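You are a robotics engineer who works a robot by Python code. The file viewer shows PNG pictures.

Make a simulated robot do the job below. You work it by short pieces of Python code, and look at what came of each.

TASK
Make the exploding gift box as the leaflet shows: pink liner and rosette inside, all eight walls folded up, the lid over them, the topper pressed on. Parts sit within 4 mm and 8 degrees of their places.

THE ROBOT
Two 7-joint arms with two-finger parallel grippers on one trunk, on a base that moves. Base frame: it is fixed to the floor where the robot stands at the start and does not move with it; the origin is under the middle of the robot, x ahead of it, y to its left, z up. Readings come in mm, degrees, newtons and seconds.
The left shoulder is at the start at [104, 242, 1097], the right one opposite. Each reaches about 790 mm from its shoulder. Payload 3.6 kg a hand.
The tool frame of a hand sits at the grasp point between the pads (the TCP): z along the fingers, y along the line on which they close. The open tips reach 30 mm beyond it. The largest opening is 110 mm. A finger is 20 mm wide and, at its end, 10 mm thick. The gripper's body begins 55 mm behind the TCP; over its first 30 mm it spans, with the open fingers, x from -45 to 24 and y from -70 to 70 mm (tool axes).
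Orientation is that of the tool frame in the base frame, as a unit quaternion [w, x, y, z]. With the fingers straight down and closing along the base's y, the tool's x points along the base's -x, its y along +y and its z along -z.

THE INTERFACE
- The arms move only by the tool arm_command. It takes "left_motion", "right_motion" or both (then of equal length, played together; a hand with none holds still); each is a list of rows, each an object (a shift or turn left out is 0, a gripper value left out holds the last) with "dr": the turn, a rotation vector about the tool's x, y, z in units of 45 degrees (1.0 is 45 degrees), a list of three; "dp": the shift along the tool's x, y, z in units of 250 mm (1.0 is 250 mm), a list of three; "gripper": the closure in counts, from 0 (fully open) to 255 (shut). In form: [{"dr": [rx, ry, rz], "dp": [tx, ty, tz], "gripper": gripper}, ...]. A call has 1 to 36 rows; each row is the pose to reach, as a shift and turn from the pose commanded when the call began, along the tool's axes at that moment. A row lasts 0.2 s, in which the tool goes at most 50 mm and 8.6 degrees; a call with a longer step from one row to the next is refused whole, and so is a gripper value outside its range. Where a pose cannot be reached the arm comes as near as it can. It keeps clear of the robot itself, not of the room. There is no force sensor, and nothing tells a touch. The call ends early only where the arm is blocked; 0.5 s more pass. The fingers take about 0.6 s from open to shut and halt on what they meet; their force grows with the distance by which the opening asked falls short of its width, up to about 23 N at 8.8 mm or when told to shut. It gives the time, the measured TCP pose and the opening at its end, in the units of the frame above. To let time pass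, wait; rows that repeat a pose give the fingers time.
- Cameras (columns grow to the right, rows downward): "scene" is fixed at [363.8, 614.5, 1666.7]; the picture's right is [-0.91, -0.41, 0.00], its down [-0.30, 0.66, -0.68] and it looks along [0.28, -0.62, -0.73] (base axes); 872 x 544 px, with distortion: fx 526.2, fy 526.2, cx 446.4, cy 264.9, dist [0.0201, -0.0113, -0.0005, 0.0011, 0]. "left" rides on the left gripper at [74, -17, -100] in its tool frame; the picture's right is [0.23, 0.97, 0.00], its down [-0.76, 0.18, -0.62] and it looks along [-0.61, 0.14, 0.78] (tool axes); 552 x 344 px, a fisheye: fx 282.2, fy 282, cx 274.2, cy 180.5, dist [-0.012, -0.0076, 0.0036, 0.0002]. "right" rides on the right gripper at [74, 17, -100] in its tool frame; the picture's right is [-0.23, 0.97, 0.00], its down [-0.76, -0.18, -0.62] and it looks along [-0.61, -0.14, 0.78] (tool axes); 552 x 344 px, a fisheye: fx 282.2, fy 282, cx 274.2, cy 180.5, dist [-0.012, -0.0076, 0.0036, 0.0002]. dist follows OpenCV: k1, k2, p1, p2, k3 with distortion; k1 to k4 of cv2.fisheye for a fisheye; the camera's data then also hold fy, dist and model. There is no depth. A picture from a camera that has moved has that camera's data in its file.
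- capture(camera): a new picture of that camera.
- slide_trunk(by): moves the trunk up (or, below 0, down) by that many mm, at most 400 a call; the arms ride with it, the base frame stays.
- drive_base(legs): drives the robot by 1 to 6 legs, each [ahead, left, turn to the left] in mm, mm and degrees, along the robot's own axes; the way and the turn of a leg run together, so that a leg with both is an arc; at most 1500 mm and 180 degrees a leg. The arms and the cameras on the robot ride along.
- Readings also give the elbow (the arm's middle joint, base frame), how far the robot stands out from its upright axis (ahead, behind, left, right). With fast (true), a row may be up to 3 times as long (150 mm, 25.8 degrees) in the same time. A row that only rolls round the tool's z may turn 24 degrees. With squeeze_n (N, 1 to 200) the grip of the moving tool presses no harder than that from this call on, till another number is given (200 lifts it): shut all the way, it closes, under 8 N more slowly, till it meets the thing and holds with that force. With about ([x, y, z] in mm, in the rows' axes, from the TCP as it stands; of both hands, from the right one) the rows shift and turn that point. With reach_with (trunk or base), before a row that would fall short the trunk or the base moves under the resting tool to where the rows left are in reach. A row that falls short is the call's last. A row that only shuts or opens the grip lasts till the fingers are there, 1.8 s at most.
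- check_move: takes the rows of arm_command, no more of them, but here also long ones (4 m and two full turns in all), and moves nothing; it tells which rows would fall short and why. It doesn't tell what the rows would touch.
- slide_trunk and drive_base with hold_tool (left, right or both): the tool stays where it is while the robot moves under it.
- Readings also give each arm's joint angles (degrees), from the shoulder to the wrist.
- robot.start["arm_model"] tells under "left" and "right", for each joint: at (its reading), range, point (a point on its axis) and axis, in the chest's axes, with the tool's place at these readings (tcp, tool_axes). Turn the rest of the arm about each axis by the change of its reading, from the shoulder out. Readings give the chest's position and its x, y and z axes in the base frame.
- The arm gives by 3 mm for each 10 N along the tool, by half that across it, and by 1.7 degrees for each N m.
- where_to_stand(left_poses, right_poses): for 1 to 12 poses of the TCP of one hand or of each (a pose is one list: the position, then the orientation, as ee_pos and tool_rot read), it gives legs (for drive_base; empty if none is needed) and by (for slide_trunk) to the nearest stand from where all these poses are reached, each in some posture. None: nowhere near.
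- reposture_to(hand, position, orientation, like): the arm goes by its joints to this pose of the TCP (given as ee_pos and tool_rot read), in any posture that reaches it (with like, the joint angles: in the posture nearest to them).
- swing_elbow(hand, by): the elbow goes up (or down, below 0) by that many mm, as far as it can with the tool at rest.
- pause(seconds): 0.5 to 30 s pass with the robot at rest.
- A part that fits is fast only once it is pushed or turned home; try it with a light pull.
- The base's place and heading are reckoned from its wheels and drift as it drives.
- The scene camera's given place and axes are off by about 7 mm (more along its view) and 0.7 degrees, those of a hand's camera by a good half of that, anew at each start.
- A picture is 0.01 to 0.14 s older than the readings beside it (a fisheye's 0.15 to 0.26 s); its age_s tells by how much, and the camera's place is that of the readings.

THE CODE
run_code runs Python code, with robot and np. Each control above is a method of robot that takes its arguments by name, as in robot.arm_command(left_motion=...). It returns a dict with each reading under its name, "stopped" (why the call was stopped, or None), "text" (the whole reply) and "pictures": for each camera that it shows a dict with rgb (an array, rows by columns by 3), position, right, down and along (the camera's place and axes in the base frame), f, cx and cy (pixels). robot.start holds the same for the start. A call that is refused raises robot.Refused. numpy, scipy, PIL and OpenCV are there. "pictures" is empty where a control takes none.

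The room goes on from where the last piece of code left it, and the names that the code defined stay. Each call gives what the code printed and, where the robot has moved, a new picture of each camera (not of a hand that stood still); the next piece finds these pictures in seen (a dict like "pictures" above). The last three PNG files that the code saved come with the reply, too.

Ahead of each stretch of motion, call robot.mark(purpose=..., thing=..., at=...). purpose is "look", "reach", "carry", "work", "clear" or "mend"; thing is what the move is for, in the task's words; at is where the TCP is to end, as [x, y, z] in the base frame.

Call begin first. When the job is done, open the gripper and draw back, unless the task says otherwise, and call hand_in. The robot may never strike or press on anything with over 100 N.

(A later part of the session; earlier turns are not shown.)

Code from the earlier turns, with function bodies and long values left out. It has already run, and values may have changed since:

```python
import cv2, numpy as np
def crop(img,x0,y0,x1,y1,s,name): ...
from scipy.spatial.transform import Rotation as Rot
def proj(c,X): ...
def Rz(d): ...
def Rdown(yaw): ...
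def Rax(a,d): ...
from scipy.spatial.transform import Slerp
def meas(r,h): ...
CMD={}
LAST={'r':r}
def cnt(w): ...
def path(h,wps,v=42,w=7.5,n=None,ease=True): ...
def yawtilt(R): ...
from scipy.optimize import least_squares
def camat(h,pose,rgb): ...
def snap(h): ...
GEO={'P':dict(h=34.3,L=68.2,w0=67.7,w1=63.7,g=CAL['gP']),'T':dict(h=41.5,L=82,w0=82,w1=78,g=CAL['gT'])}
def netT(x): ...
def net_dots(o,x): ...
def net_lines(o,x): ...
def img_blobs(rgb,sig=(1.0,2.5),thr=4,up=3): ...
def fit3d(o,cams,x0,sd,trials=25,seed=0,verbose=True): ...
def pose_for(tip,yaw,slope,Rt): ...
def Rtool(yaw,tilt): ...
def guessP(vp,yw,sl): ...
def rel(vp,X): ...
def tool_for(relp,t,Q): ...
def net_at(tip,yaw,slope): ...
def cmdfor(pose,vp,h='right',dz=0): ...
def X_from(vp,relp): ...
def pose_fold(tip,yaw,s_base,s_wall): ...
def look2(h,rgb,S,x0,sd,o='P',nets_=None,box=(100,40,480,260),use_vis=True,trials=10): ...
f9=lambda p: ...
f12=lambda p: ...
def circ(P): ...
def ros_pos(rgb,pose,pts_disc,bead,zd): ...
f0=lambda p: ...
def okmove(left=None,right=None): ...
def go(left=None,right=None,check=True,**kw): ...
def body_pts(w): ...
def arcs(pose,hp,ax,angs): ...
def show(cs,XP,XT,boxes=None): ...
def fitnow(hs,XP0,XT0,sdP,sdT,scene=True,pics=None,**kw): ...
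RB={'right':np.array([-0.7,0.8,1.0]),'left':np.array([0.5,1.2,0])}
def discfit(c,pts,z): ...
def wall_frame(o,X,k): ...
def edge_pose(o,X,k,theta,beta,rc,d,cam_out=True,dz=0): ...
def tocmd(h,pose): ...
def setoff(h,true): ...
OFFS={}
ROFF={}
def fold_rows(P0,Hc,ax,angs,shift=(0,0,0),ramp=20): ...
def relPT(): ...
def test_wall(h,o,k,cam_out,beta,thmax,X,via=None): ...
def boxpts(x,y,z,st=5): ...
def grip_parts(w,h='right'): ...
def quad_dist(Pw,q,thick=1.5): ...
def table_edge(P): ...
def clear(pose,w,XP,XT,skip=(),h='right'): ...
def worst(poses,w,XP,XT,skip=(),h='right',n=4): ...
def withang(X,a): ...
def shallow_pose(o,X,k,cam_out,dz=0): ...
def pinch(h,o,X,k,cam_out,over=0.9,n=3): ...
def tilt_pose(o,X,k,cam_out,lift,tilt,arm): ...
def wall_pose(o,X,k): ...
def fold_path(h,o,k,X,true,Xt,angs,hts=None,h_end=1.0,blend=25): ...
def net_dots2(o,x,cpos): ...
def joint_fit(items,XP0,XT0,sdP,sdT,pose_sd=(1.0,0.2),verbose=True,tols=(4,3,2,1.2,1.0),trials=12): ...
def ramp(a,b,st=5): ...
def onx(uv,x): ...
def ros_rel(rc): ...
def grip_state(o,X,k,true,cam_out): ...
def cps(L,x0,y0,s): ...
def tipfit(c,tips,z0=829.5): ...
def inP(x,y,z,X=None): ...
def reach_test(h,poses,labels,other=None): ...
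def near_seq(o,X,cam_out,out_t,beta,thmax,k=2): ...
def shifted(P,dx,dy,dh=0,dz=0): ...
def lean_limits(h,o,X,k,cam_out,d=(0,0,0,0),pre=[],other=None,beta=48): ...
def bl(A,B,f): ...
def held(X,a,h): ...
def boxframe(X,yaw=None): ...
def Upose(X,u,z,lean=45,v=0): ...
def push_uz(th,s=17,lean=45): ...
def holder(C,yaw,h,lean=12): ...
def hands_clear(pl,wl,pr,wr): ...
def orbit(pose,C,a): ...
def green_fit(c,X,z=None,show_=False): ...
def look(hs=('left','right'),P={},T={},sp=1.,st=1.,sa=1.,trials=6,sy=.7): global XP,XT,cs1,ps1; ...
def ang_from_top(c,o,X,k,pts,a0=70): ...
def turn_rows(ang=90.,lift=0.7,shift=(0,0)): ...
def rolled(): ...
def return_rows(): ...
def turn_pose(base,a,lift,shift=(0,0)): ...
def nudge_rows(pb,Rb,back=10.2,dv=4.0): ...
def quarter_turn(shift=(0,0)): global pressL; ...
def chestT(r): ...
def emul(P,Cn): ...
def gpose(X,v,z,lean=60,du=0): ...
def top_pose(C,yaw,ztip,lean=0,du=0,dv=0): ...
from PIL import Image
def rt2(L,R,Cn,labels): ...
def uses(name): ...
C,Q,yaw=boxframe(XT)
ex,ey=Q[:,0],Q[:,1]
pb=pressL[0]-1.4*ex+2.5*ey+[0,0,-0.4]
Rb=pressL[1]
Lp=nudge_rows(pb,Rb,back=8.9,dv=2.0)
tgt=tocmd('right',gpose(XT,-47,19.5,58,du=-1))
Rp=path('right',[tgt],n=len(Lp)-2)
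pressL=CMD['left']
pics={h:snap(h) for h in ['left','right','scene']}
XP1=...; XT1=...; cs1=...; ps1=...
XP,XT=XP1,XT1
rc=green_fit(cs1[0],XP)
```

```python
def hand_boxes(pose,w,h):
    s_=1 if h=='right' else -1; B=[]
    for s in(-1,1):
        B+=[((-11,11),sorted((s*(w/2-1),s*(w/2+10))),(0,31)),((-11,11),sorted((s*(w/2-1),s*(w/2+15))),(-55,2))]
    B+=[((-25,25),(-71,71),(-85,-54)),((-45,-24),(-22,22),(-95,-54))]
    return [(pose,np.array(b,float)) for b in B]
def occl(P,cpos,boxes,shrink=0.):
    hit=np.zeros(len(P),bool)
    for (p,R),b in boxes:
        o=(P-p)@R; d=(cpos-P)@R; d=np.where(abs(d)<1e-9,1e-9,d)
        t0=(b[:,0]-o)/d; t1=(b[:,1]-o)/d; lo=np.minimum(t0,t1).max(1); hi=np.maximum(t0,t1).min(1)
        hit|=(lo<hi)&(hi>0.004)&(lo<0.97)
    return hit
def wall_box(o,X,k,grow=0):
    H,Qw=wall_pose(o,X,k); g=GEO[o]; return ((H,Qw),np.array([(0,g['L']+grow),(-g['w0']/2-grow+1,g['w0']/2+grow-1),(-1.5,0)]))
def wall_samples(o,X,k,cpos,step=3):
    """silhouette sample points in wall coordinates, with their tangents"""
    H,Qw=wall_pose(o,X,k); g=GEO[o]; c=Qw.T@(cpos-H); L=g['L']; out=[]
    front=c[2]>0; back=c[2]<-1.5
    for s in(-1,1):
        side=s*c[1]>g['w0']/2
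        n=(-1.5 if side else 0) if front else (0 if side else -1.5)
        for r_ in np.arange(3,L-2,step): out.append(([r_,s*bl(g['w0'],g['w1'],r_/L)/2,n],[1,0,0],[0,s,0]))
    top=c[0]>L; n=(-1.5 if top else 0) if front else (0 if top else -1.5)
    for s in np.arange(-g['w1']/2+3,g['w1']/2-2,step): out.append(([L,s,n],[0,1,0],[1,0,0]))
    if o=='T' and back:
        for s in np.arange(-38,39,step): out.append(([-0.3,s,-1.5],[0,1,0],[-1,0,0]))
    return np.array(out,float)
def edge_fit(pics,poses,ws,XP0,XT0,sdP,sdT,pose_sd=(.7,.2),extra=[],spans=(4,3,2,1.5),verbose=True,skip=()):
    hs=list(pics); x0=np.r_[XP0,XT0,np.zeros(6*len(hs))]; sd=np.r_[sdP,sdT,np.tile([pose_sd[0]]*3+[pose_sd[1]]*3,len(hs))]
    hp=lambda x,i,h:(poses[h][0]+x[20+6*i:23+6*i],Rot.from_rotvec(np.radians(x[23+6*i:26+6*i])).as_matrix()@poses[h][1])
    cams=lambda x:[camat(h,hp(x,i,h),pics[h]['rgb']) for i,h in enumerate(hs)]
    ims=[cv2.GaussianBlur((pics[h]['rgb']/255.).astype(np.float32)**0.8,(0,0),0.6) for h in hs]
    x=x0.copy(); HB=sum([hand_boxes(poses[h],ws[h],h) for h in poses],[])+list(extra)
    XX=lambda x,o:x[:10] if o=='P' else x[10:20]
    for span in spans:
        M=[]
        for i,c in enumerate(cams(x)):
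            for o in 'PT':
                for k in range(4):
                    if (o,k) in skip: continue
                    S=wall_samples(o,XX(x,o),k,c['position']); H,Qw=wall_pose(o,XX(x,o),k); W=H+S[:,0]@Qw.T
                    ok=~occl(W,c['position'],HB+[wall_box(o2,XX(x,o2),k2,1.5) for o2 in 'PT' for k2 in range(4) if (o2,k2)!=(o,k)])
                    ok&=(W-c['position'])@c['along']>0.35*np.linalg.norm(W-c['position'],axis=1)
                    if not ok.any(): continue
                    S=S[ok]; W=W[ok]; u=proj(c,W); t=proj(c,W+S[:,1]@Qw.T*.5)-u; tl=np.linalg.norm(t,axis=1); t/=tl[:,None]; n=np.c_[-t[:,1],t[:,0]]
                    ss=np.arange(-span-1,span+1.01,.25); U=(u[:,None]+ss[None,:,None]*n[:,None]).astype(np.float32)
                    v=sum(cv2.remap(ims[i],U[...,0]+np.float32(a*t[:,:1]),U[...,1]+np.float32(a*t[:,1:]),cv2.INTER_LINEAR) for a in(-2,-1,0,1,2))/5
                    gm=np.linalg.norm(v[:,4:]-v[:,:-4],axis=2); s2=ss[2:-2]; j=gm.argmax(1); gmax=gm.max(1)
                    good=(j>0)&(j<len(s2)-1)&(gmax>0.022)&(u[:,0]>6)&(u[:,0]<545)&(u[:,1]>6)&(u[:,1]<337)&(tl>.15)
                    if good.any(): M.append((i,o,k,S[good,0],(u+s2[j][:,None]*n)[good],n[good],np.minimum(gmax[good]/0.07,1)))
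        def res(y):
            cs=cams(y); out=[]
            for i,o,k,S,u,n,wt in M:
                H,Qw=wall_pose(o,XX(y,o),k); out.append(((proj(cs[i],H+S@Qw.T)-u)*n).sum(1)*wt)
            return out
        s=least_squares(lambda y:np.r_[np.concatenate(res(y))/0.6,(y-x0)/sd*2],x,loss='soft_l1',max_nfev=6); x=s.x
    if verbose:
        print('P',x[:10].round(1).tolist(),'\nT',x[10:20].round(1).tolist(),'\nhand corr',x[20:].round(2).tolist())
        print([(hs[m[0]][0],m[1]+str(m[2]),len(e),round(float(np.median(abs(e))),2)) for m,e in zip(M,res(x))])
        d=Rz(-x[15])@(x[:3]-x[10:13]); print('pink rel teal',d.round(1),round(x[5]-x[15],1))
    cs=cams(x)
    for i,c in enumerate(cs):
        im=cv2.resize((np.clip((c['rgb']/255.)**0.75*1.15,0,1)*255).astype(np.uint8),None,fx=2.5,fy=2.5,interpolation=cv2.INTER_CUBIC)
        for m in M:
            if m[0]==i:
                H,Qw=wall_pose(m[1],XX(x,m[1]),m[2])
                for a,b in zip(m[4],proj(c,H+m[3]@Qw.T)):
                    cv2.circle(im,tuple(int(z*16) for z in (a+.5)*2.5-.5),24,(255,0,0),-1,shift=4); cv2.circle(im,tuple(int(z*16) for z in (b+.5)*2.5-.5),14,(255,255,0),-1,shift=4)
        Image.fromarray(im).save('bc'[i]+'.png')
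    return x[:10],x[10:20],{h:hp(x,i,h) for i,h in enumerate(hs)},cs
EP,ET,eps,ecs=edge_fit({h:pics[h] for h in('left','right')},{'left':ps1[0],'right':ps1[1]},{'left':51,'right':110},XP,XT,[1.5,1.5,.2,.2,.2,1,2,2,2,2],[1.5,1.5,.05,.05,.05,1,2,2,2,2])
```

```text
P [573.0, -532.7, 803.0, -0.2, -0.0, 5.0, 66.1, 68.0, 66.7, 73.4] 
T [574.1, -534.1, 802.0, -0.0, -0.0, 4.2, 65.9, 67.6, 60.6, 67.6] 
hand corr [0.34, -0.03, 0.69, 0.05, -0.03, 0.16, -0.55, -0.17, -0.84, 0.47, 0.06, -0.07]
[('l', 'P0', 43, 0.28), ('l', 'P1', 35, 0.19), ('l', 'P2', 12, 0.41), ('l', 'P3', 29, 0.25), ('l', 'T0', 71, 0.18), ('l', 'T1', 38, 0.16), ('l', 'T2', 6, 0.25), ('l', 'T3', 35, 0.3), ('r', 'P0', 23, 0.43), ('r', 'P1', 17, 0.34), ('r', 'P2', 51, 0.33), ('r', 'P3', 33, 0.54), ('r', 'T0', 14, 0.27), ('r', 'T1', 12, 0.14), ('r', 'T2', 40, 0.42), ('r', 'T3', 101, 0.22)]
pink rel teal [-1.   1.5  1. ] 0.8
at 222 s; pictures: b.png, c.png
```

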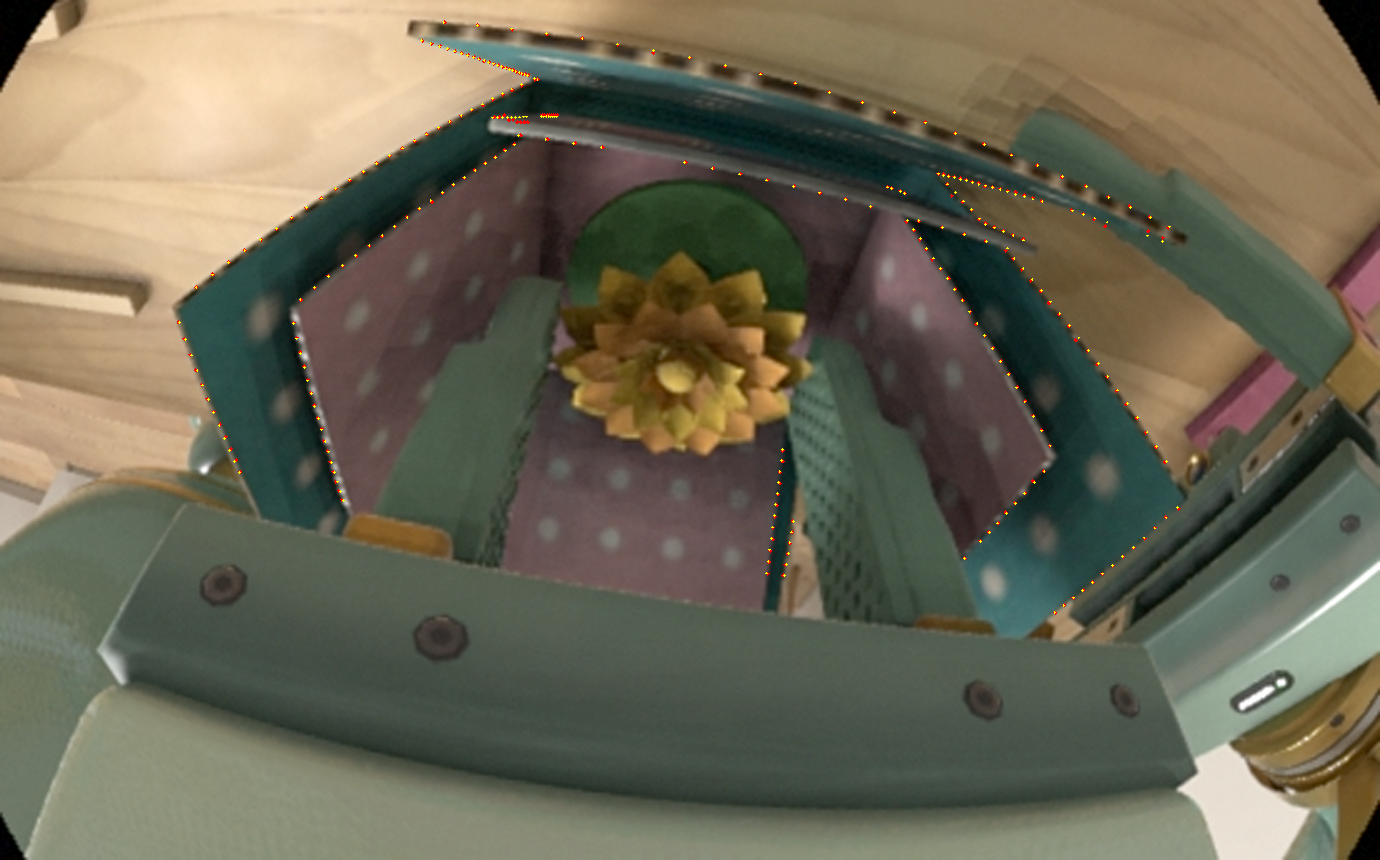

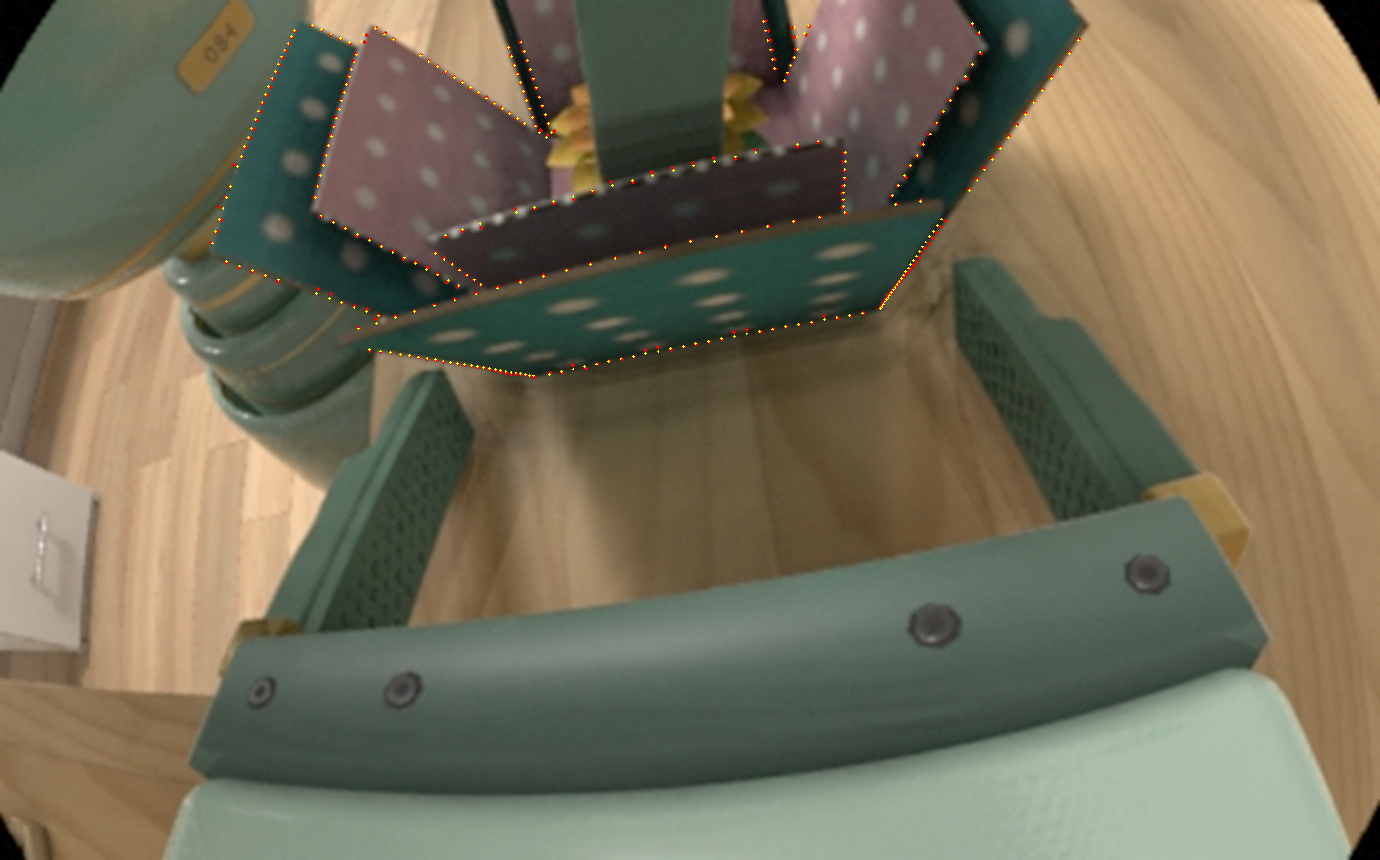

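```python
XP,XT=EP.copy(),ET.copy()
def Unow(pose,X=None):
    C,Q,_=boxframe(XT if X is None else X); return (Q.T@(pose[0]+pose[1]@[9.5,0,29.3]-C)).round(1)
print(Unow(eps['right']),yawtilt(eps['right'][1]),Unow(ps1[1]))
avg=((eps['right'][0]+ps1[1][0])/2,Slerp([0,1],Rot.from_matrix([eps['right'][1],ps1[1][1]]))(0.5).as_matrix())
setoff('right',avg)
def Aangle(pose,w,k):
    """angle of teal wall k when it rests on the right hand's pad (upper edge of the finger)"""
    C,Q,_=boxframe(XT); s=1 if k==0 else -1
    y=np.sign((Q.T@pose[1][:,1])[0])*s*w/2
    E=np.array([Q.T@(pose[0]+pose[1]@[x,y,z]-C) for x in(-10,10) for z in np.arange(-50,29.4,.5)])
    E=E[(abs(E[:,1])<40.5)&(E[:,2]<80)]
    if not len(E): return None
    du=s*E[:,0]-41.5; dz=E[:,2]+.75; return round(float(np.degrees(np.arctan2(dz,du)+np.arcsin(.75/np.hypot(du,dz))).max()),1)
plan=[(-42,19.5,58,-1.2,110),(-37.5,19.5,58,-1.2,110),(-34.5,20.5,58,-1.0,108),(-31.5,24,59,-.8,104),(-28.5,29,61,-.5,101),(-26,35,64,-.3,98),(-24,40,67,0,95),(-22.5,44,70,0,92),(-22,46,72,0,89),(-22,47,73,0,87),(-22,47,73,0,86.5)]
for v,z,ln,du,w in plan:
    p=gpose(XT,v,z,ln,du); a0,a2=Aangle(p,w,0),Aangle(p,w,2)
    print(v,z,ln,du,w,'far',a0,'near',a2,worst([p],w,XP,XT,skip=[('T',0),('T',2),('P',0),('P',2)],n=3))
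for du,w in [(4,86.5),(7,90),(9,92),(10,93),(10.5,92),(12,96)]:
    p=gpose(XT,-22,47,73,du); a0,a2=Aangle(p,w,0),Aangle(p,w,2); X2=XT.copy(); X2[6]=a0; X2[8]=a2; P2=XP.copy(); P2[6]=a0-4; P2[8]=a2-4.5
    print(du,w,'far',a0,'near',a2,worst([p],w,P2,X2,skip=[('T',0),('T',2),('P',0),('P',2)],n=2),worst([eps['left']],51,P2,X2,skip=[('P',1),('P',3)],h='left',n=6)[2:])
```

```text
[ -0.2 -46.5  19.6] [-85.28  -4.11  58.25] [  0.3 -46.5  20.2]
off right [ 0.7  1.8 -0.2] [ 0.28  0.   -0.12]
-42 19.5 58 -1.2 110 far None near None [('finger-table', (2.9, 0)), ('finger-T3', (13.1, 0)), ('body-table', (18.0, 0))]
-37.5 19.5 58 -1.2 110 far 63.2 near 58.6 [('finger-table', (2.9, 0)), ('finger-T3', (13.0, 0)), ('body-table', (18.0, 0))]
-34.5 20.5 58 -1.0 108 far 67.3 near 63.6 [('finger-table', (3.9, 0)), ('finger-T3', (12.1, 0)), ('body-table', (19.0, 0))]
-31.5 24 59 -0.8 104 far 73.8 near 71.1 [('finger-table', (7.2, 0)), ('finger-T3', (10.5, 0)), ('finger-P3', (18.1, 0))]
-28.5 29 61 -0.5 101 far 78.2 near 76.7 [('finger-T3', (9.5, 0)), ('finger-table', (11.8, 0)), ('finger-P3', (16.9, 0))]
-26 35 64 -0.3 98 far 81.5 near 80.8 [('finger-T3', (8.4, 0)), ('finger-P3', (15.6, 0)), ('finger-table', (17.4, 0))]
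-24 40 67 0 95 far 83.8 near 83.8 [('finger-T3', (7.3, 0)), ('finger-P3', (14.1, 0)), ('finger-table', (22.0, 0))]
-22.5 44 70 0 92 far 85.9 near 85.9 [('finger-T3', (5.9, 0)), ('finger-P3', (12.7, 0)), ('body-table', (21.6, 0))]
-22 46 72 0 89 far 87.6 near 87.6 [('finger-T3', (4.5, 0)), ('finger-P3', (11.3, 0)), ('body-table', (20.2, 0))]
-22 47 73 0 87 far 88.7 near 88.7 [('finger-T3', (3.5, 0)), ('finger-P3', (10.3, 0)), ('body-table', (19.5, 0))]
-22 47 73 0 86.5 far 88.9 near 88.9 [('finger-T3', (3.3, 0)), ('finger-P3', (10.0, 0)), ('body-table', (19.5, 0))]
4 86.5 far 84.7 near 95.9 [('finger-T3', (0.0, 0)), ('finger-P3', (6.0, 0))] [('finger-T3', (15.3, 0)), ('finger-table', (20.6, 0)), ('body-T0', (21.2, 0)), ('finger-P2', (22.1, 0))]
7 90 far 79.8 near 98.3 [('finger-T3', (0.0, 0)), ('finger-P3', (4.8, 0))] [('finger-T3', (15.3, 0)), ('finger-table', (20.6, 0)), ('finger-P2', (21.1, 0)), ('body-T3', (24.6, 0))]
9 92 far 76.7 near 100.2 [('finger-T3', (0.0, 0)), ('finger-P3', (3.8, 0))] [('finger-T3', (15.3, 0)), ('finger-P2', (20.2, 0)), ('finger-table', (20.6, 0)), ('finger-T2', (24.5, 0))]
10 93 far 75.2 near 101.2 [('finger-T3', (0.0, 0)), ('finger-P3', (3.3, 0))] [('finger-T3', (15.3, 0)), ('finger-P2', (19.8, 0)), ('finger-table', (20.6, 0)), ('finger-T2', (24.0, 0))]
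10.5 92 far 75.2 near 103.1 [('finger-T3', (0.0, 0)), ('finger-P3', (2.3, 0))] [('finger-T3', (15.3, 0)), ('finger-P2', (18.9, 0)), ('finger-table', (20.6, 0)), ('finger-T2', (22.1, 0))]
12 96 far 71.8 near 102.1 [('finger-T3', (0.0, 0)), ('finger-P3', (2.8, 0))] [('finger-T3', (15.3, 0)), ('finger-P2', (19.4, 0)), ('finger-table', (20.6, 0)), ('finger-T2', (23.5, 0))]
at 222 s; pictures: none, as the robot has not moved
```

```python
def ypose(v,z,ln,psi,w,ucross=-42.8,vc=-59):
    """hand turned clockwise by psi about the point where its near pad passes the right wall"""
    C,Q,_=boxframe(XT); p=gpose(XT,v,z,ln,du=ucross+w/2); piv=C+Q@[ucross,vc,0]
    return orbit(p,piv,-psi)
for v,psi,w in [(-22,0,86.5),(-16,3,87),(-12,6,88),(-10,9,88),(-10,10,88),(-10,11,88),(-8,9,88),(-8,10,88)]:
    p=ypose(v,47,73,psi,w); a0,a2=Aangle(p,w,0),Aangle(p,w,2); X2=XT.copy(); X2[6]=a0; X2[8]=a2; P2=XP.copy(); P2[6]=a0-4; P2[8]=a2-4.5
    print(v,psi,w,'far',a0,'near',a2,worst([p],w,P2,X2,skip=[('T',0),('T',2),('P',0),('P',2)],n=4),hands_clear(eps['left'],51,p,w)[:1])
rowsR=[tocmd('right',gpose(XT,v,z,ln,du)) for v,z,ln,du,w in plan[:-1]]
print(okmove(right=rowsR+[tocmd('right',ypose(-10,47,73,11,88))]))
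```

```text
-22 0 86.5 far 88.5 near 89.4 [('finger-T3', (2.8, 0)), ('finger-P3', (9.6, 0)), ('body-table', (19.5, 0)), ('finger-ros', (22.5, 0))] [('Lfinger-Rfinger', 28.6)]
-16 3 87 far 86.8 near 92.7 [('finger-T3', (2.8, 0)), ('finger-P3', (8.8, 0)), ('finger-ros', (17.8, 0)), ('body-table', (19.5, 0))] [('Lfinger-Rfinger', 29.1)]
-12 6 88 far 84.3 near 97.3 [('finger-T3', (3.0, 0)), ('finger-P3', (8.0, 0)), ('finger-ros', (13.9, 0)), ('body-T3', (17.1, 0))] [('Lfinger-Rfinger', 27.2)]
-10 9 88 far 82.5 near 102.0 [('finger-T3', (2.8, 0)), ('finger-P3', (7.2, 0)), ('finger-ros', (10.9, 0)), ('body-T3', (15.6, 0))] [('Lfinger-Rfinger', 25.2)]
-10 10 88 far 81.8 near 103.4 [('finger-T3', (2.7, 0)), ('finger-P3', (6.9, 0)), ('finger-ros', (10.3, 0)), ('body-T3', (15.8, 0))] [('Lfinger-Rfinger', 24.5)]
-10 11 88 far 81.0 near 104.7 [('finger-T3', (2.7, 0)), ('finger-P3', (6.6, 0)), ('finger-ros', (9.6, 0)), ('body-T3', (15.9, 0))] [('Lfinger-Rfinger', 23.8)]
-8 9 88 far 82.6 near 102.6 [('finger-T3', (2.9, 0)), ('finger-P3', (7.2, 0)), ('finger-ros', (9.9, 0)), ('body-T3', (13.8, 0))] [('Lfinger-Rfinger', 25.3)]
-8 10 88 far 81.9 near 104.0 [('finger-T3', (3.0, 0)), ('finger-P3', (6.9, 0)), ('finger-ros', (9.2, 0)), ('body-T3', (13.9, 0))] [('Lfinger-Rfinger', 24.6)]
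(True, 'every row is in reach')
at 222 s; pictures: scene
```

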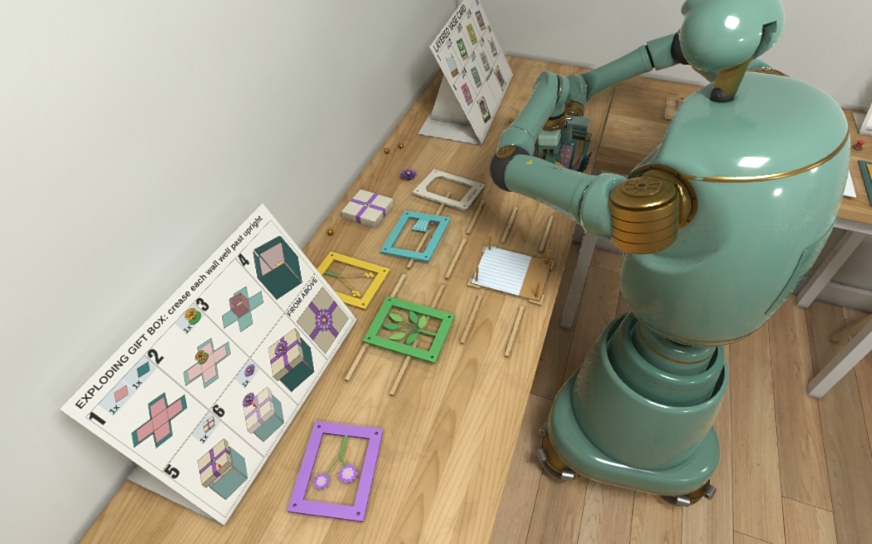

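```python
plan=[(-43,19.5,58,-1.0,110),(-39,19.5,58,-1.5,110),(-36.5,19.5,58,-1.5,110),(-35,19.8,58,-1.3,106.8),(-33,21.5,58.5,-1.0,103.6),(-30.5,25,60,-.7,100.4),(-28,30,62,-.4,97.2),(-25.5,36,65,-.2,94),(-23.5,41.5,68,0,90.8),(-22.3,45.5,71,0,87.6),(-22,47,73,0,87.6),(-22,47,73,0,87.6)]
Rp=[tocmd('right',gpose(XT,v,z,ln,du)) for v,z,ln,du,w in plan]
robot.mark(purpose='work',thing='near and far walls (fold upright)',at=[float(x) for x in Rp[-1][0]])
r=go(right=Rp,gr=[cnt(p[4]) for p in plan])
def elook(P={},T={},sp=1.,st=.7,sa=2,hs=('left','right'),wl=None,wr=None,poses=None,keep=True,**kw):
    global XP,XT,eps,ecs,epics
    X0=XP.copy(); Y0=XT.copy(); sP=[sp,sp,.2,.2,.2,1,sa,sa,sa,sa]; sT=[st,st,.05,.05,.05,.7,sa,sa,sa,sa]
    for k,a in P.items(): X0[6+k]=a; sP[6+k]=4
    for k,a in T.items(): Y0[6+k]=a; sT[6+k]=4
    X0[2:5]=[802.9,0,0]; Y0[2:5]=[802,0,0]
    epics={h:snap(h) for h in hs}; rr=LAST['r']
    poses=poses or {h:(meas(rr,h)[0]+EB[h],meas(rr,h)[1]) for h in('left','right')}
    out=edge_fit(epics,poses,{'left':rr['left_width'],'right':rr['right_width']},X0,Y0,sP,sT,**kw)
    eps,ecs=out[2],out[3]
    if keep: XP,XT=out[0],out[1]
    for h in hs: print(h,'true',eps[h][0].round(1),yawtilt(eps[h][1]),'true-meas',(eps[h][0]-meas(rr,h)[0]).round(1),'true-cmd',(eps[h][0]-CMD[h][0]).round(1))
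EB={'left':eps['left'][0]-np.array([578.1,-534.,852.]),'right':avg[0]-np.array([580.2,-611.2,827.3])}; print(EB,RB)
elook(P={0:82.5,2:84.5},T={0:88.3,2:88.3},spans=(7,5,3,2,1.5))
print(Unow(eps['right']))
```

```text
right t 224.8 pos [ 577.4 -587.9  846.4] err [ 0.2  0.7 -2.3] rot err [ 0.  -0.3 -0.1] w 87.1 q [92.8, 46.0, -111.8, 81.4, -34.8, 81.2, -139.5] elb [346.9, -823.2, 1048.2]
{'left': array([0.13165411, 2.12665216, 1.73548299]), 'right': array([-0.1990474 ,  0.8754344 ,  1.88315353])} {'right': array([-0.7,  0.8,  1. ]), 'left': array([0.5, 1.2, 0. ])}
P [573.0, -532.7, 803.1, 0.1, -0.1, 5.0, 85.0, 67.7, 85.3, 74.2] 
T [573.8, -533.8, 802.0, 0.0, 0.0, 4.1, 89.0, 67.6, 88.5, 67.5] 
hand corr [-0.01, 0.09, 0.48, -0.11, -0.27, -0.05, 0.36, -0.77, 0.48, -0.09, 0.37, 0.04]
[('l', 'P1', 29, 0.25), ('l', 'P2', 10, 0.25), ('l', 'P3', 7, 0.56), ('l', 'T0', 81, 0.2), ('l', 'T1', 38, 0.25), ('l', 'T3', 12, 0.52), ('r', 'P0', 14, 0.22), ('r', 'P1', 14, 0.44), ('r', 'P2', 26, 0.21), ('r', 'P3', 27, 0.29), ('r', 'T0', 8, 0.63), ('r', 'T1', 6, 0.24), ('r', 'T2', 29, 0.22), ('r', 'T3', 94, 0.18)]
pink rel teal [-0.8  1.2  1.1] 0.9
left true [ 578.2 -531.8  854.1] [-176.73  -11.66   -0.56] true-meas [0.1 2.2 2.2] true-cmd [-0.4  2.2  7.5]
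right true [ 577.6 -587.8  848.8] [-85.74  -4.09  72.15] true-meas [0.2 0.1 2.4] true-cmd [0.3 0.8 0.1]
[ -0.2 -23.3  47.1]
at 225 s; pictures: scene, right, b.png, c.png
```

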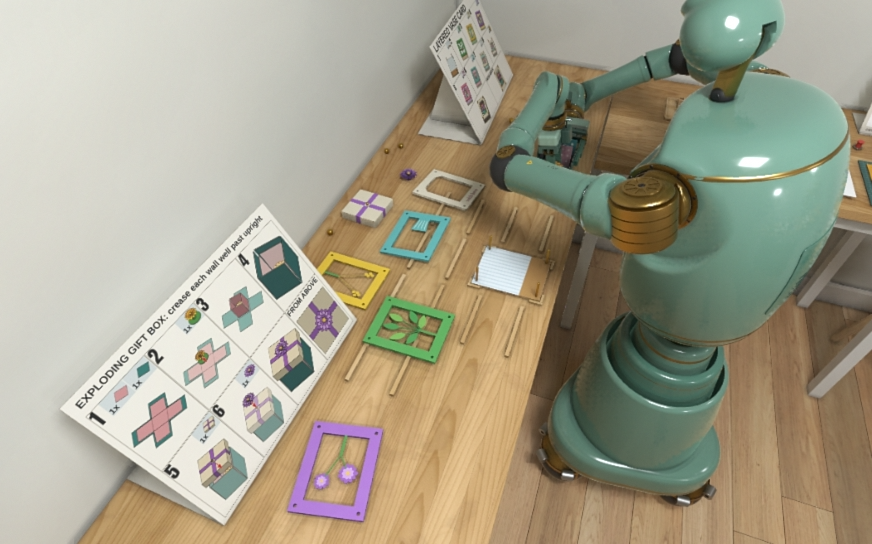

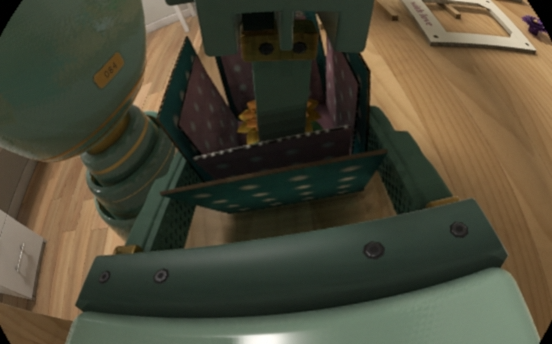

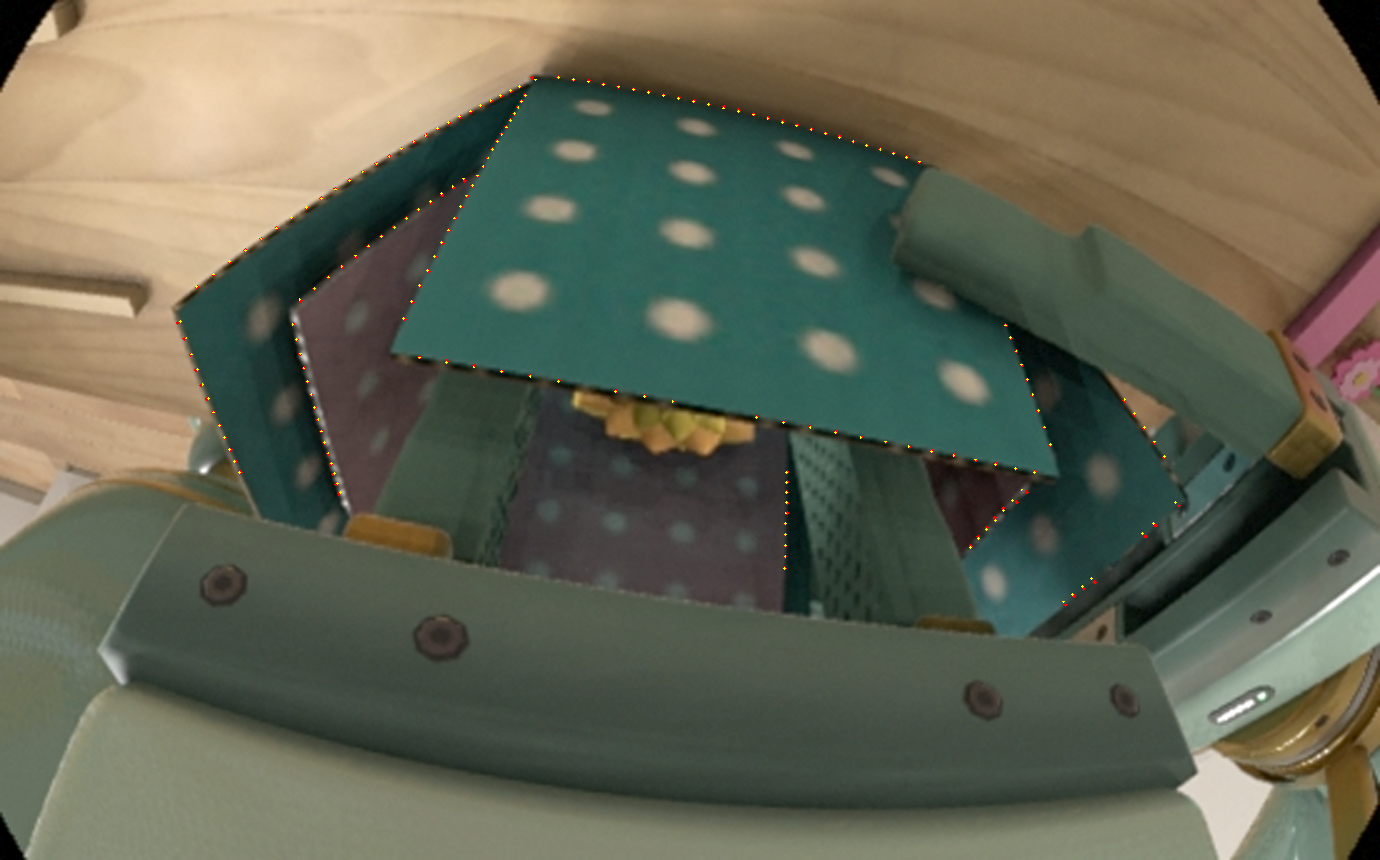

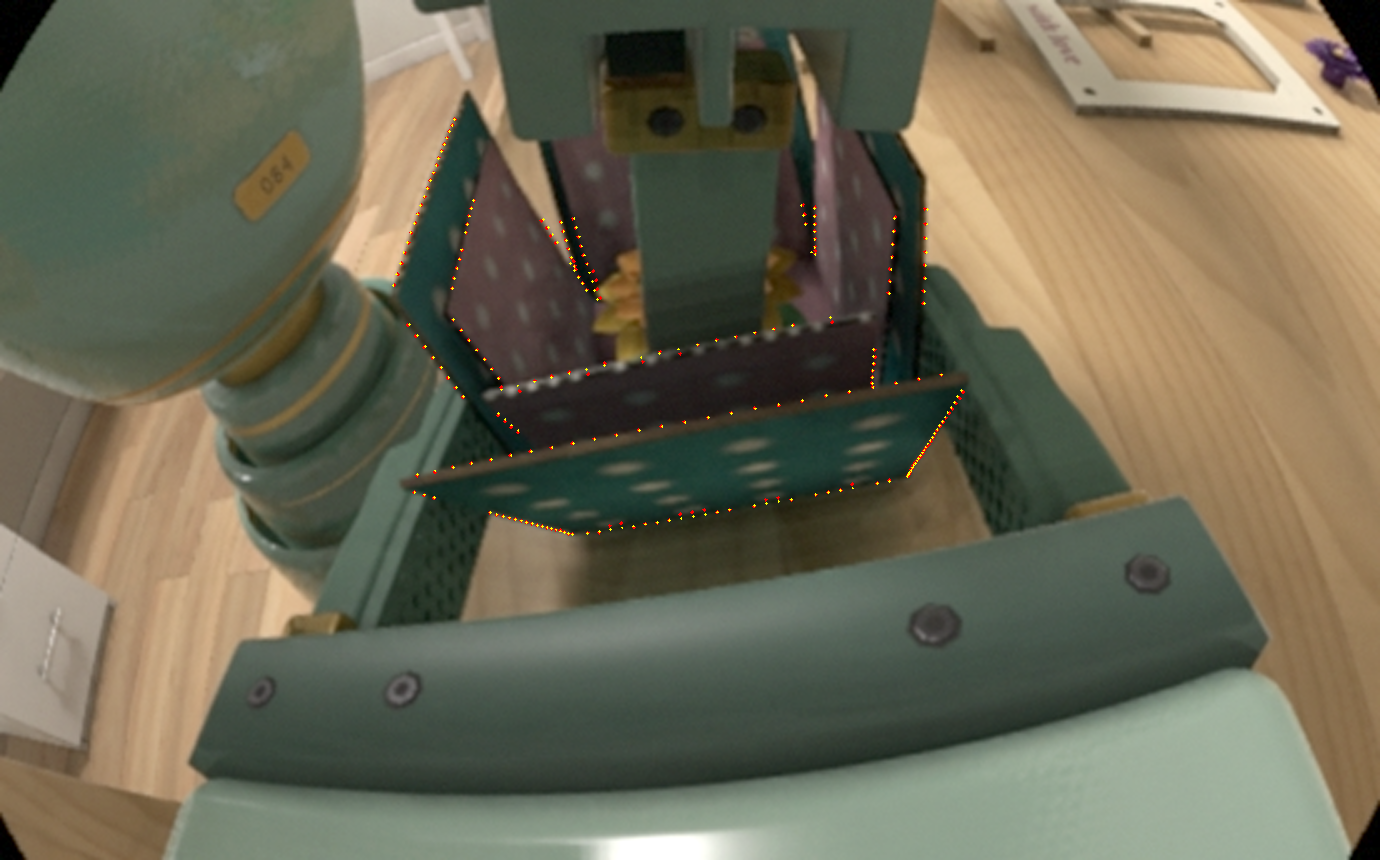

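```python
setoff('right',eps['right']); ROFF['right']*=0.5
seq=[(-20.5,0.8),(-18,2.5),(-15,5),(-12,8),(-10.3,10),(-10,10.7),(-10,10.7)]
Rt=[ypose(v,47,73,psi,87.4) for v,psi in seq]
print([Aangle(p,87.4,2) for p in Rt],worst(Rt,87.4,XP,XT,skip=[('T',0),('T',2),('P',0),('P',2)],n=3))
Rp=[tocmd('right',p) for p in Rt]
robot.mark(purpose='work',thing='near wall (crease past upright)',at=[float(x) for x in Rp[-1][0]])
r=go(right=Rp)
elook(P={0:78,2:100},T={0:81.5,2:104},spans=(7,5,3,2,1.5))
print(Unow(eps['right']),Aangle(eps['right'],87.2,2))
```

```text
off right [0.3 0.8 0.1] [-0.06  0.06 -0.06]
[90.0, 91.9, 95.4, 100.0, 103.3, 104.3, 104.3] [('finger-T3', (2.8, 6)), ('finger-P3', (6.9, 6)), ('finger-ros', (9.9, 6))]
right t 226.5 pos [ 582.8 -581.9  846.1] err [ 2.3  1.6 -2.3] rot err [-0.   0.1 -0.1] w 87.5 q [92.0, 51.1, -111.2, 89.9, -26.6, 65.3, -132.5] elb [321.4, -835.4, 1052.7]
P [573.3, -532.5, 803.3, 0.2, -0.0, 4.6, 78.5, 68.0, 99.8, 73.9] 
T [573.9, -533.8, 802.0, -0.0, 0.0, 3.9, 82.3, 67.7, 102.4, 67.3] 
hand corr [0.09, 0.18, 0.24, -0.17, -0.27, -0.01, -1.93, -0.61, -0.37, 0.29, 0.12, 0.08]
[('l', 'P1', 23, 0.2), ('l', 'P2', 2, 0.95), ('l', 'P3', 11, 0.91), ('l', 'T0', 84, 0.27), ('l', 'T1', 38, 0.22), ('l', 'T3', 21, 0.29), ('r', 'P0', 24, 0.19), ('r', 'P1', 1, 0.02), ('r', 'P2', 26, 0.34), ('r', 'P3', 29, 0.21), ('r', 'T0', 14, 0.58), ('r', 'T1', 3, 0.12), ('r', 'T2', 7, 0.21), ('r', 'T3', 75, 0.25)]
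pink rel teal [-0.5  1.4  1.3] 0.7
left true [ 578.3 -531.7  853.9] [-176.69  -11.66   -0.62] true-meas [0.2 2.3 2. ] true-cmd [-0.3  2.3  7.2]
right true [ 580.7 -581.6  847.6] [-96.6    6.25  72.09] true-meas [-2.1  0.3  1.5] true-cmd [ 0.2  1.8 -0.8]
[  9.1 -17.9  46.3] 104.4
at 227 s; pictures: scene, right, b.png, c.png
```

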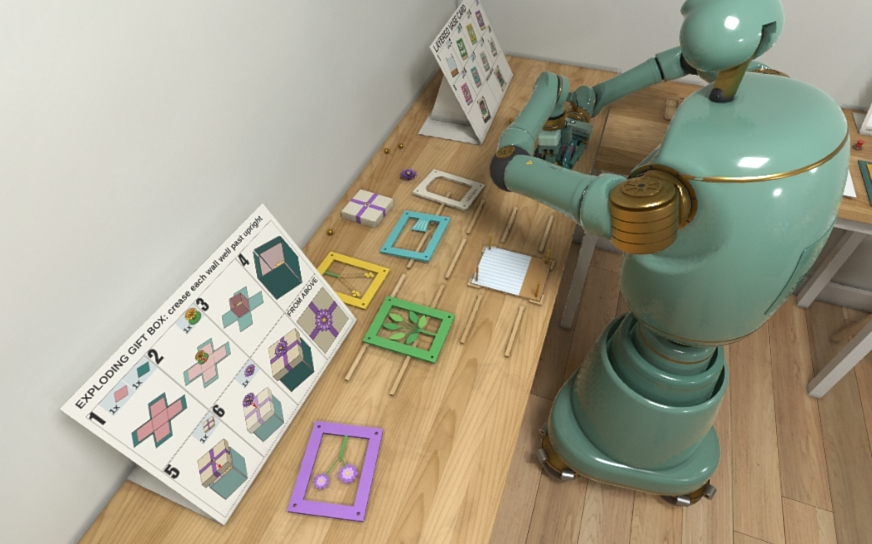

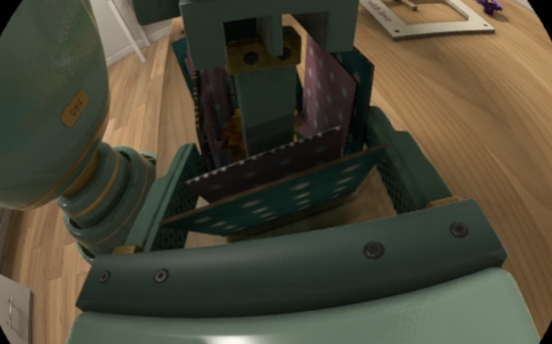

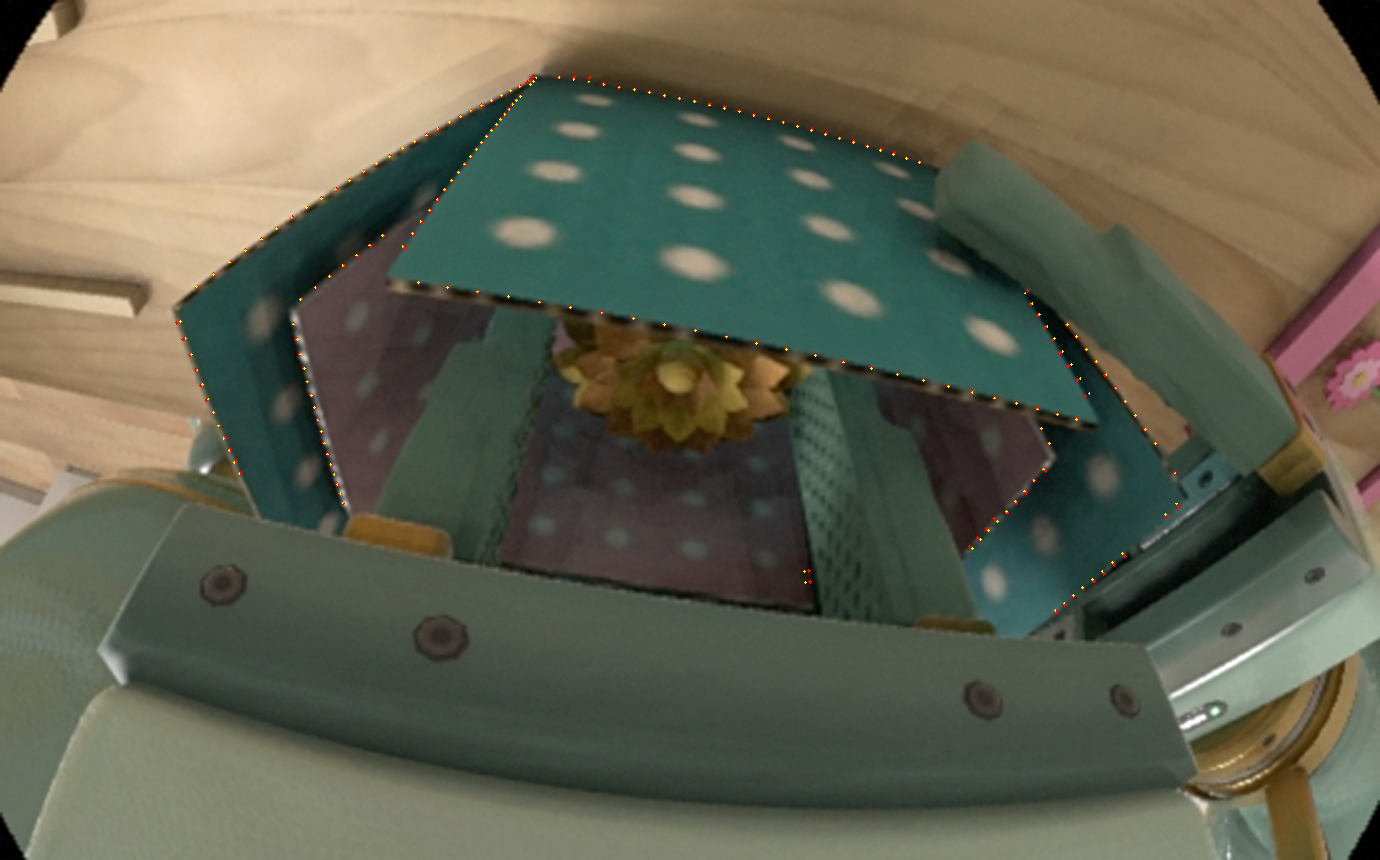

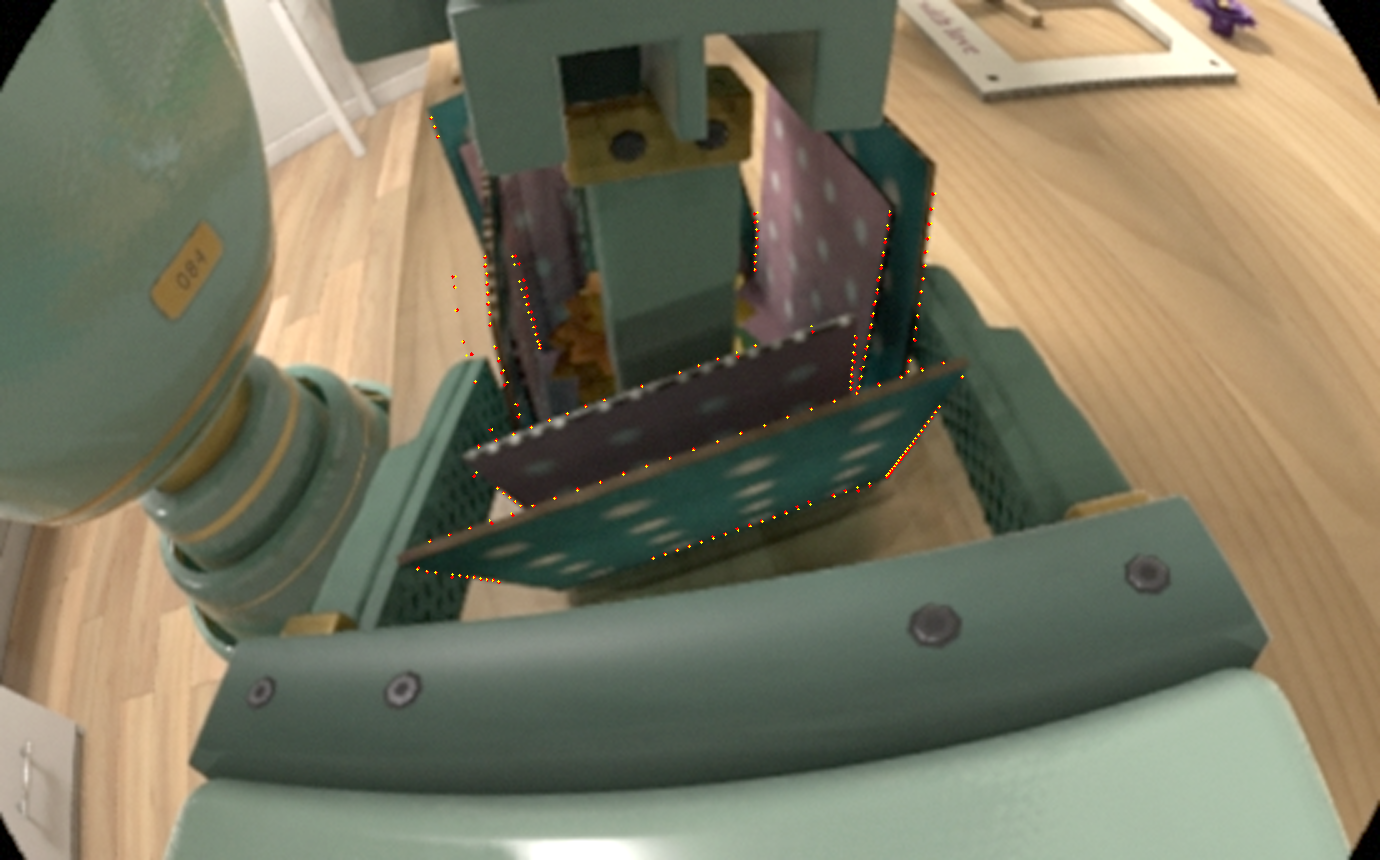

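```python
crop((255*(epics['right']['rgb']/255.)**.7).astype(np.uint8),160,30,260,190,7,'a.png')
for a in (102,104,106,108):
    Y=XT.copy(); Y[8]=a; H,Qw=wall_pose('T',Y,2); print(a,((proj(ecs[1],np.array([H+Qw@[82,s,-.75] for s in(-39,-13,13,39)]))-[160,30]+.5)*7).round(0).tolist())
for a in (98,100,102,104):
    Y=XP.copy(); Y[8]=a; H,Qw=wall_pose('P',Y,2); print('P',a,((proj(ecs[1],np.array([H+Qw@[68.2,s,-.75] for s in(-32,0,32)]))-[160,30]+.5)*7).round(0).tolist())
```

```text
102 [[172.0, 122.0], [166.0, 256.0], [160.0, 438.0], [159.0, 693.0]]
104 [[205.0, 115.0], [203.0, 248.0], [203.0, 428.0], [210.0, 682.0]]
106 [[237.0, 109.0], [240.0, 241.0], [246.0, 420.0], [260.0, 672.0]]
108 [[270.0, 104.0], [278.0, 235.0], [290.0, 413.0], [312.0, 664.0]]
P 98 [[210.0, 261.0], [217.0, 458.0], [234.0, 742.0]]
P 100 [[236.0, 253.0], [248.0, 449.0], [271.0, 731.0]]
P 102 [[263.0, 246.0], [279.0, 441.0], [308.0, 722.0]]
P 104 [[290.0, 241.0], [311.0, 434.0], [346.0, 714.0]]
at 227 s; pictures: a.png
```

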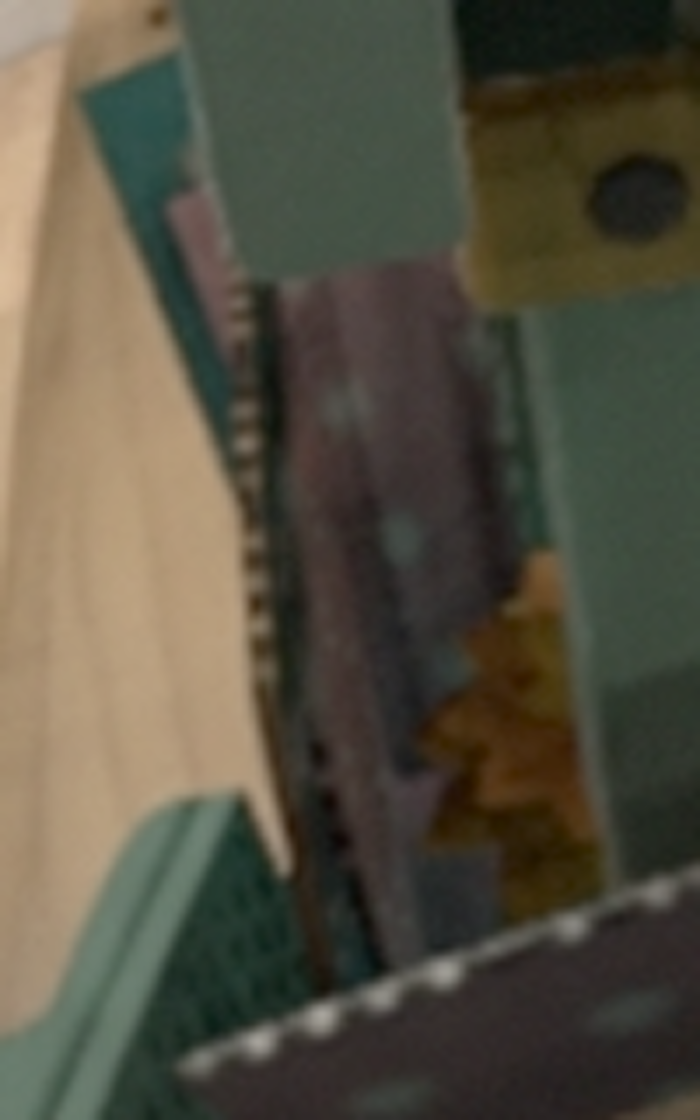

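```python
XT[6],XT[8]=88.7,88.7; XP[6],XP[8]=85,85
C,Q,yaw=boxframe(XT); ex,ey=Q[:,0],Q[:,1]
def hook(dv,z,roll=0,lean=-15,du=0):
    C,Q,yaw=boxframe(XT); R=Rax(Q[:,0],roll)@Rax(Q[:,1],lean)@Rdown(180+yaw)
    return C+Q@[du,dv,z]-R[:,2]*29.3,R
print((Q.T@(hook(0,80,4)[1]@[0,55,0])).round(1),(Q.T@(hook(0,80,4)[1]@[0,-55,0])).round(1))
OFFS['left']=np.array([0.1,1.9,4.6]); ROFF['left']=np.array([-.1,0,-.2])
Rp=[tocmd('right',ypose(v,47,73,psi,87.4)) for v,psi in [(-11,9.5),(-14,6.5),(-17.5,3.3),(-20.5,1)]]+[tocmd('right',gpose(XT,-22,47,73))]
pl,Rl=CMD['left']
Lp=[(pl+[0,0,z],Rl) for z in (0,0,0,0,1.8,3.6,3.6,3.8,6,14,28,43)]
gl=[None]*6+[cnt(58)]*6
Lp+= [tocmd('left',hook(dv,z,ro,ln,du)) for dv,z,ro,ln,du in [(2,80,0.5,9,-1),(0,88,1.5,3,0),(-6,90,2.5,-3,0),(-14,90,3.5,-9,0),(-20,89,4,-13.5,0),(-23,88,4,-15,0),(-23,88,4,-15,0)]]
gl+=[cnt(66),cnt(88),cnt(108),0,0,0,0]
wl=[51]*6+[58]*6+[66,88,108,110,110,110,110]
rp=gpose(XT,-22,47,73)
for p,w in list(zip(Lp,wl))[7:]:
    t=(p[0]+OFFS['left'],p[1]); print(w,[(a,b[0]) for a,b in worst([t],w,XP,XT,h='left',n=4)],hands_clear(t,w,rp,87)[:1])
print(okmove(Lp,Rp))
```

```text
[ -0.  -54.9  -3.8] [ 0.  54.9  3.8]
58 [('finger-P3', 1.4), ('finger-ros', 1.8), ('finger-P1', 3.3), ('finger-T1', 9.3)] [('Lfinger-Rfinger', 27.6)]
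58 [('finger-ros', 1.8), ('finger-P3', 2.1), ('finger-P1', 4.2), ('finger-T1', 10.2)] [('Lfinger-Rfinger', 28.1)]
58 [('finger-ros', 1.8), ('finger-P3', 4.3), ('finger-P1', 7.1), ('finger-T1', 13.2)] [('Lfinger-Rfinger', 29.7)]
58 [('finger-P3', 8.2), ('finger-ros', 11.6), ('finger-P1', 12.3), ('finger-T1', 18.5)] [('Lfinger-Rfinger', 32.3)]
58 [('finger-P3', 12.5), ('finger-P1', 17.9), ('finger-T1', 24.2), ('finger-ros', 26.3)] [('Lfinger-Rfinger', 34.7)]
66 [('finger-P3', 15.7), ('finger-P1', 21.3), ('finger-T1', 26.6), ('finger-T3', 30.5)] [('Lbody-Rcam', 38.3)]
88 [('finger-P3', 19.3), ('finger-T3', 21.7), ('finger-T1', 22.7), ('finger-P1', 25.1)] [('Lbody-Rcam', 34.8)]
108 [('finger-T3', 11.2), ('finger-P3', 21.6), ('finger-T1', 22.0), ('finger-P1', 27.6)] [('Lfinger-Rcam', 26.5)]
110 [('finger-T3', 8.8), ('finger-P3', 24.0), ('finger-T1', 27.2), ('finger-P1', 29.3)] [('Lfinger-Rcam', 16.0)]
110 [('finger-T3', 7.0), ('finger-P3', 26.6), ('finger-P1', 30.8), ('finger-T1', 31.6)] [('Lbody-Rcam', 11.3)]
110 [('finger-T3', 6.9), ('finger-P3', 28.4), ('finger-P1', 31.4), ('finger-T1', 33.7)] [('Lbody-Rcam', 8.3)]
110 [('finger-T3', 6.9), ('finger-P3', 28.4), ('finger-P1', 31.4), ('finger-T1', 33.7)] [('Lbody-Rcam', 8.3)]
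(True, 'every row is in reach')
at 227 s; pictures: scene
```

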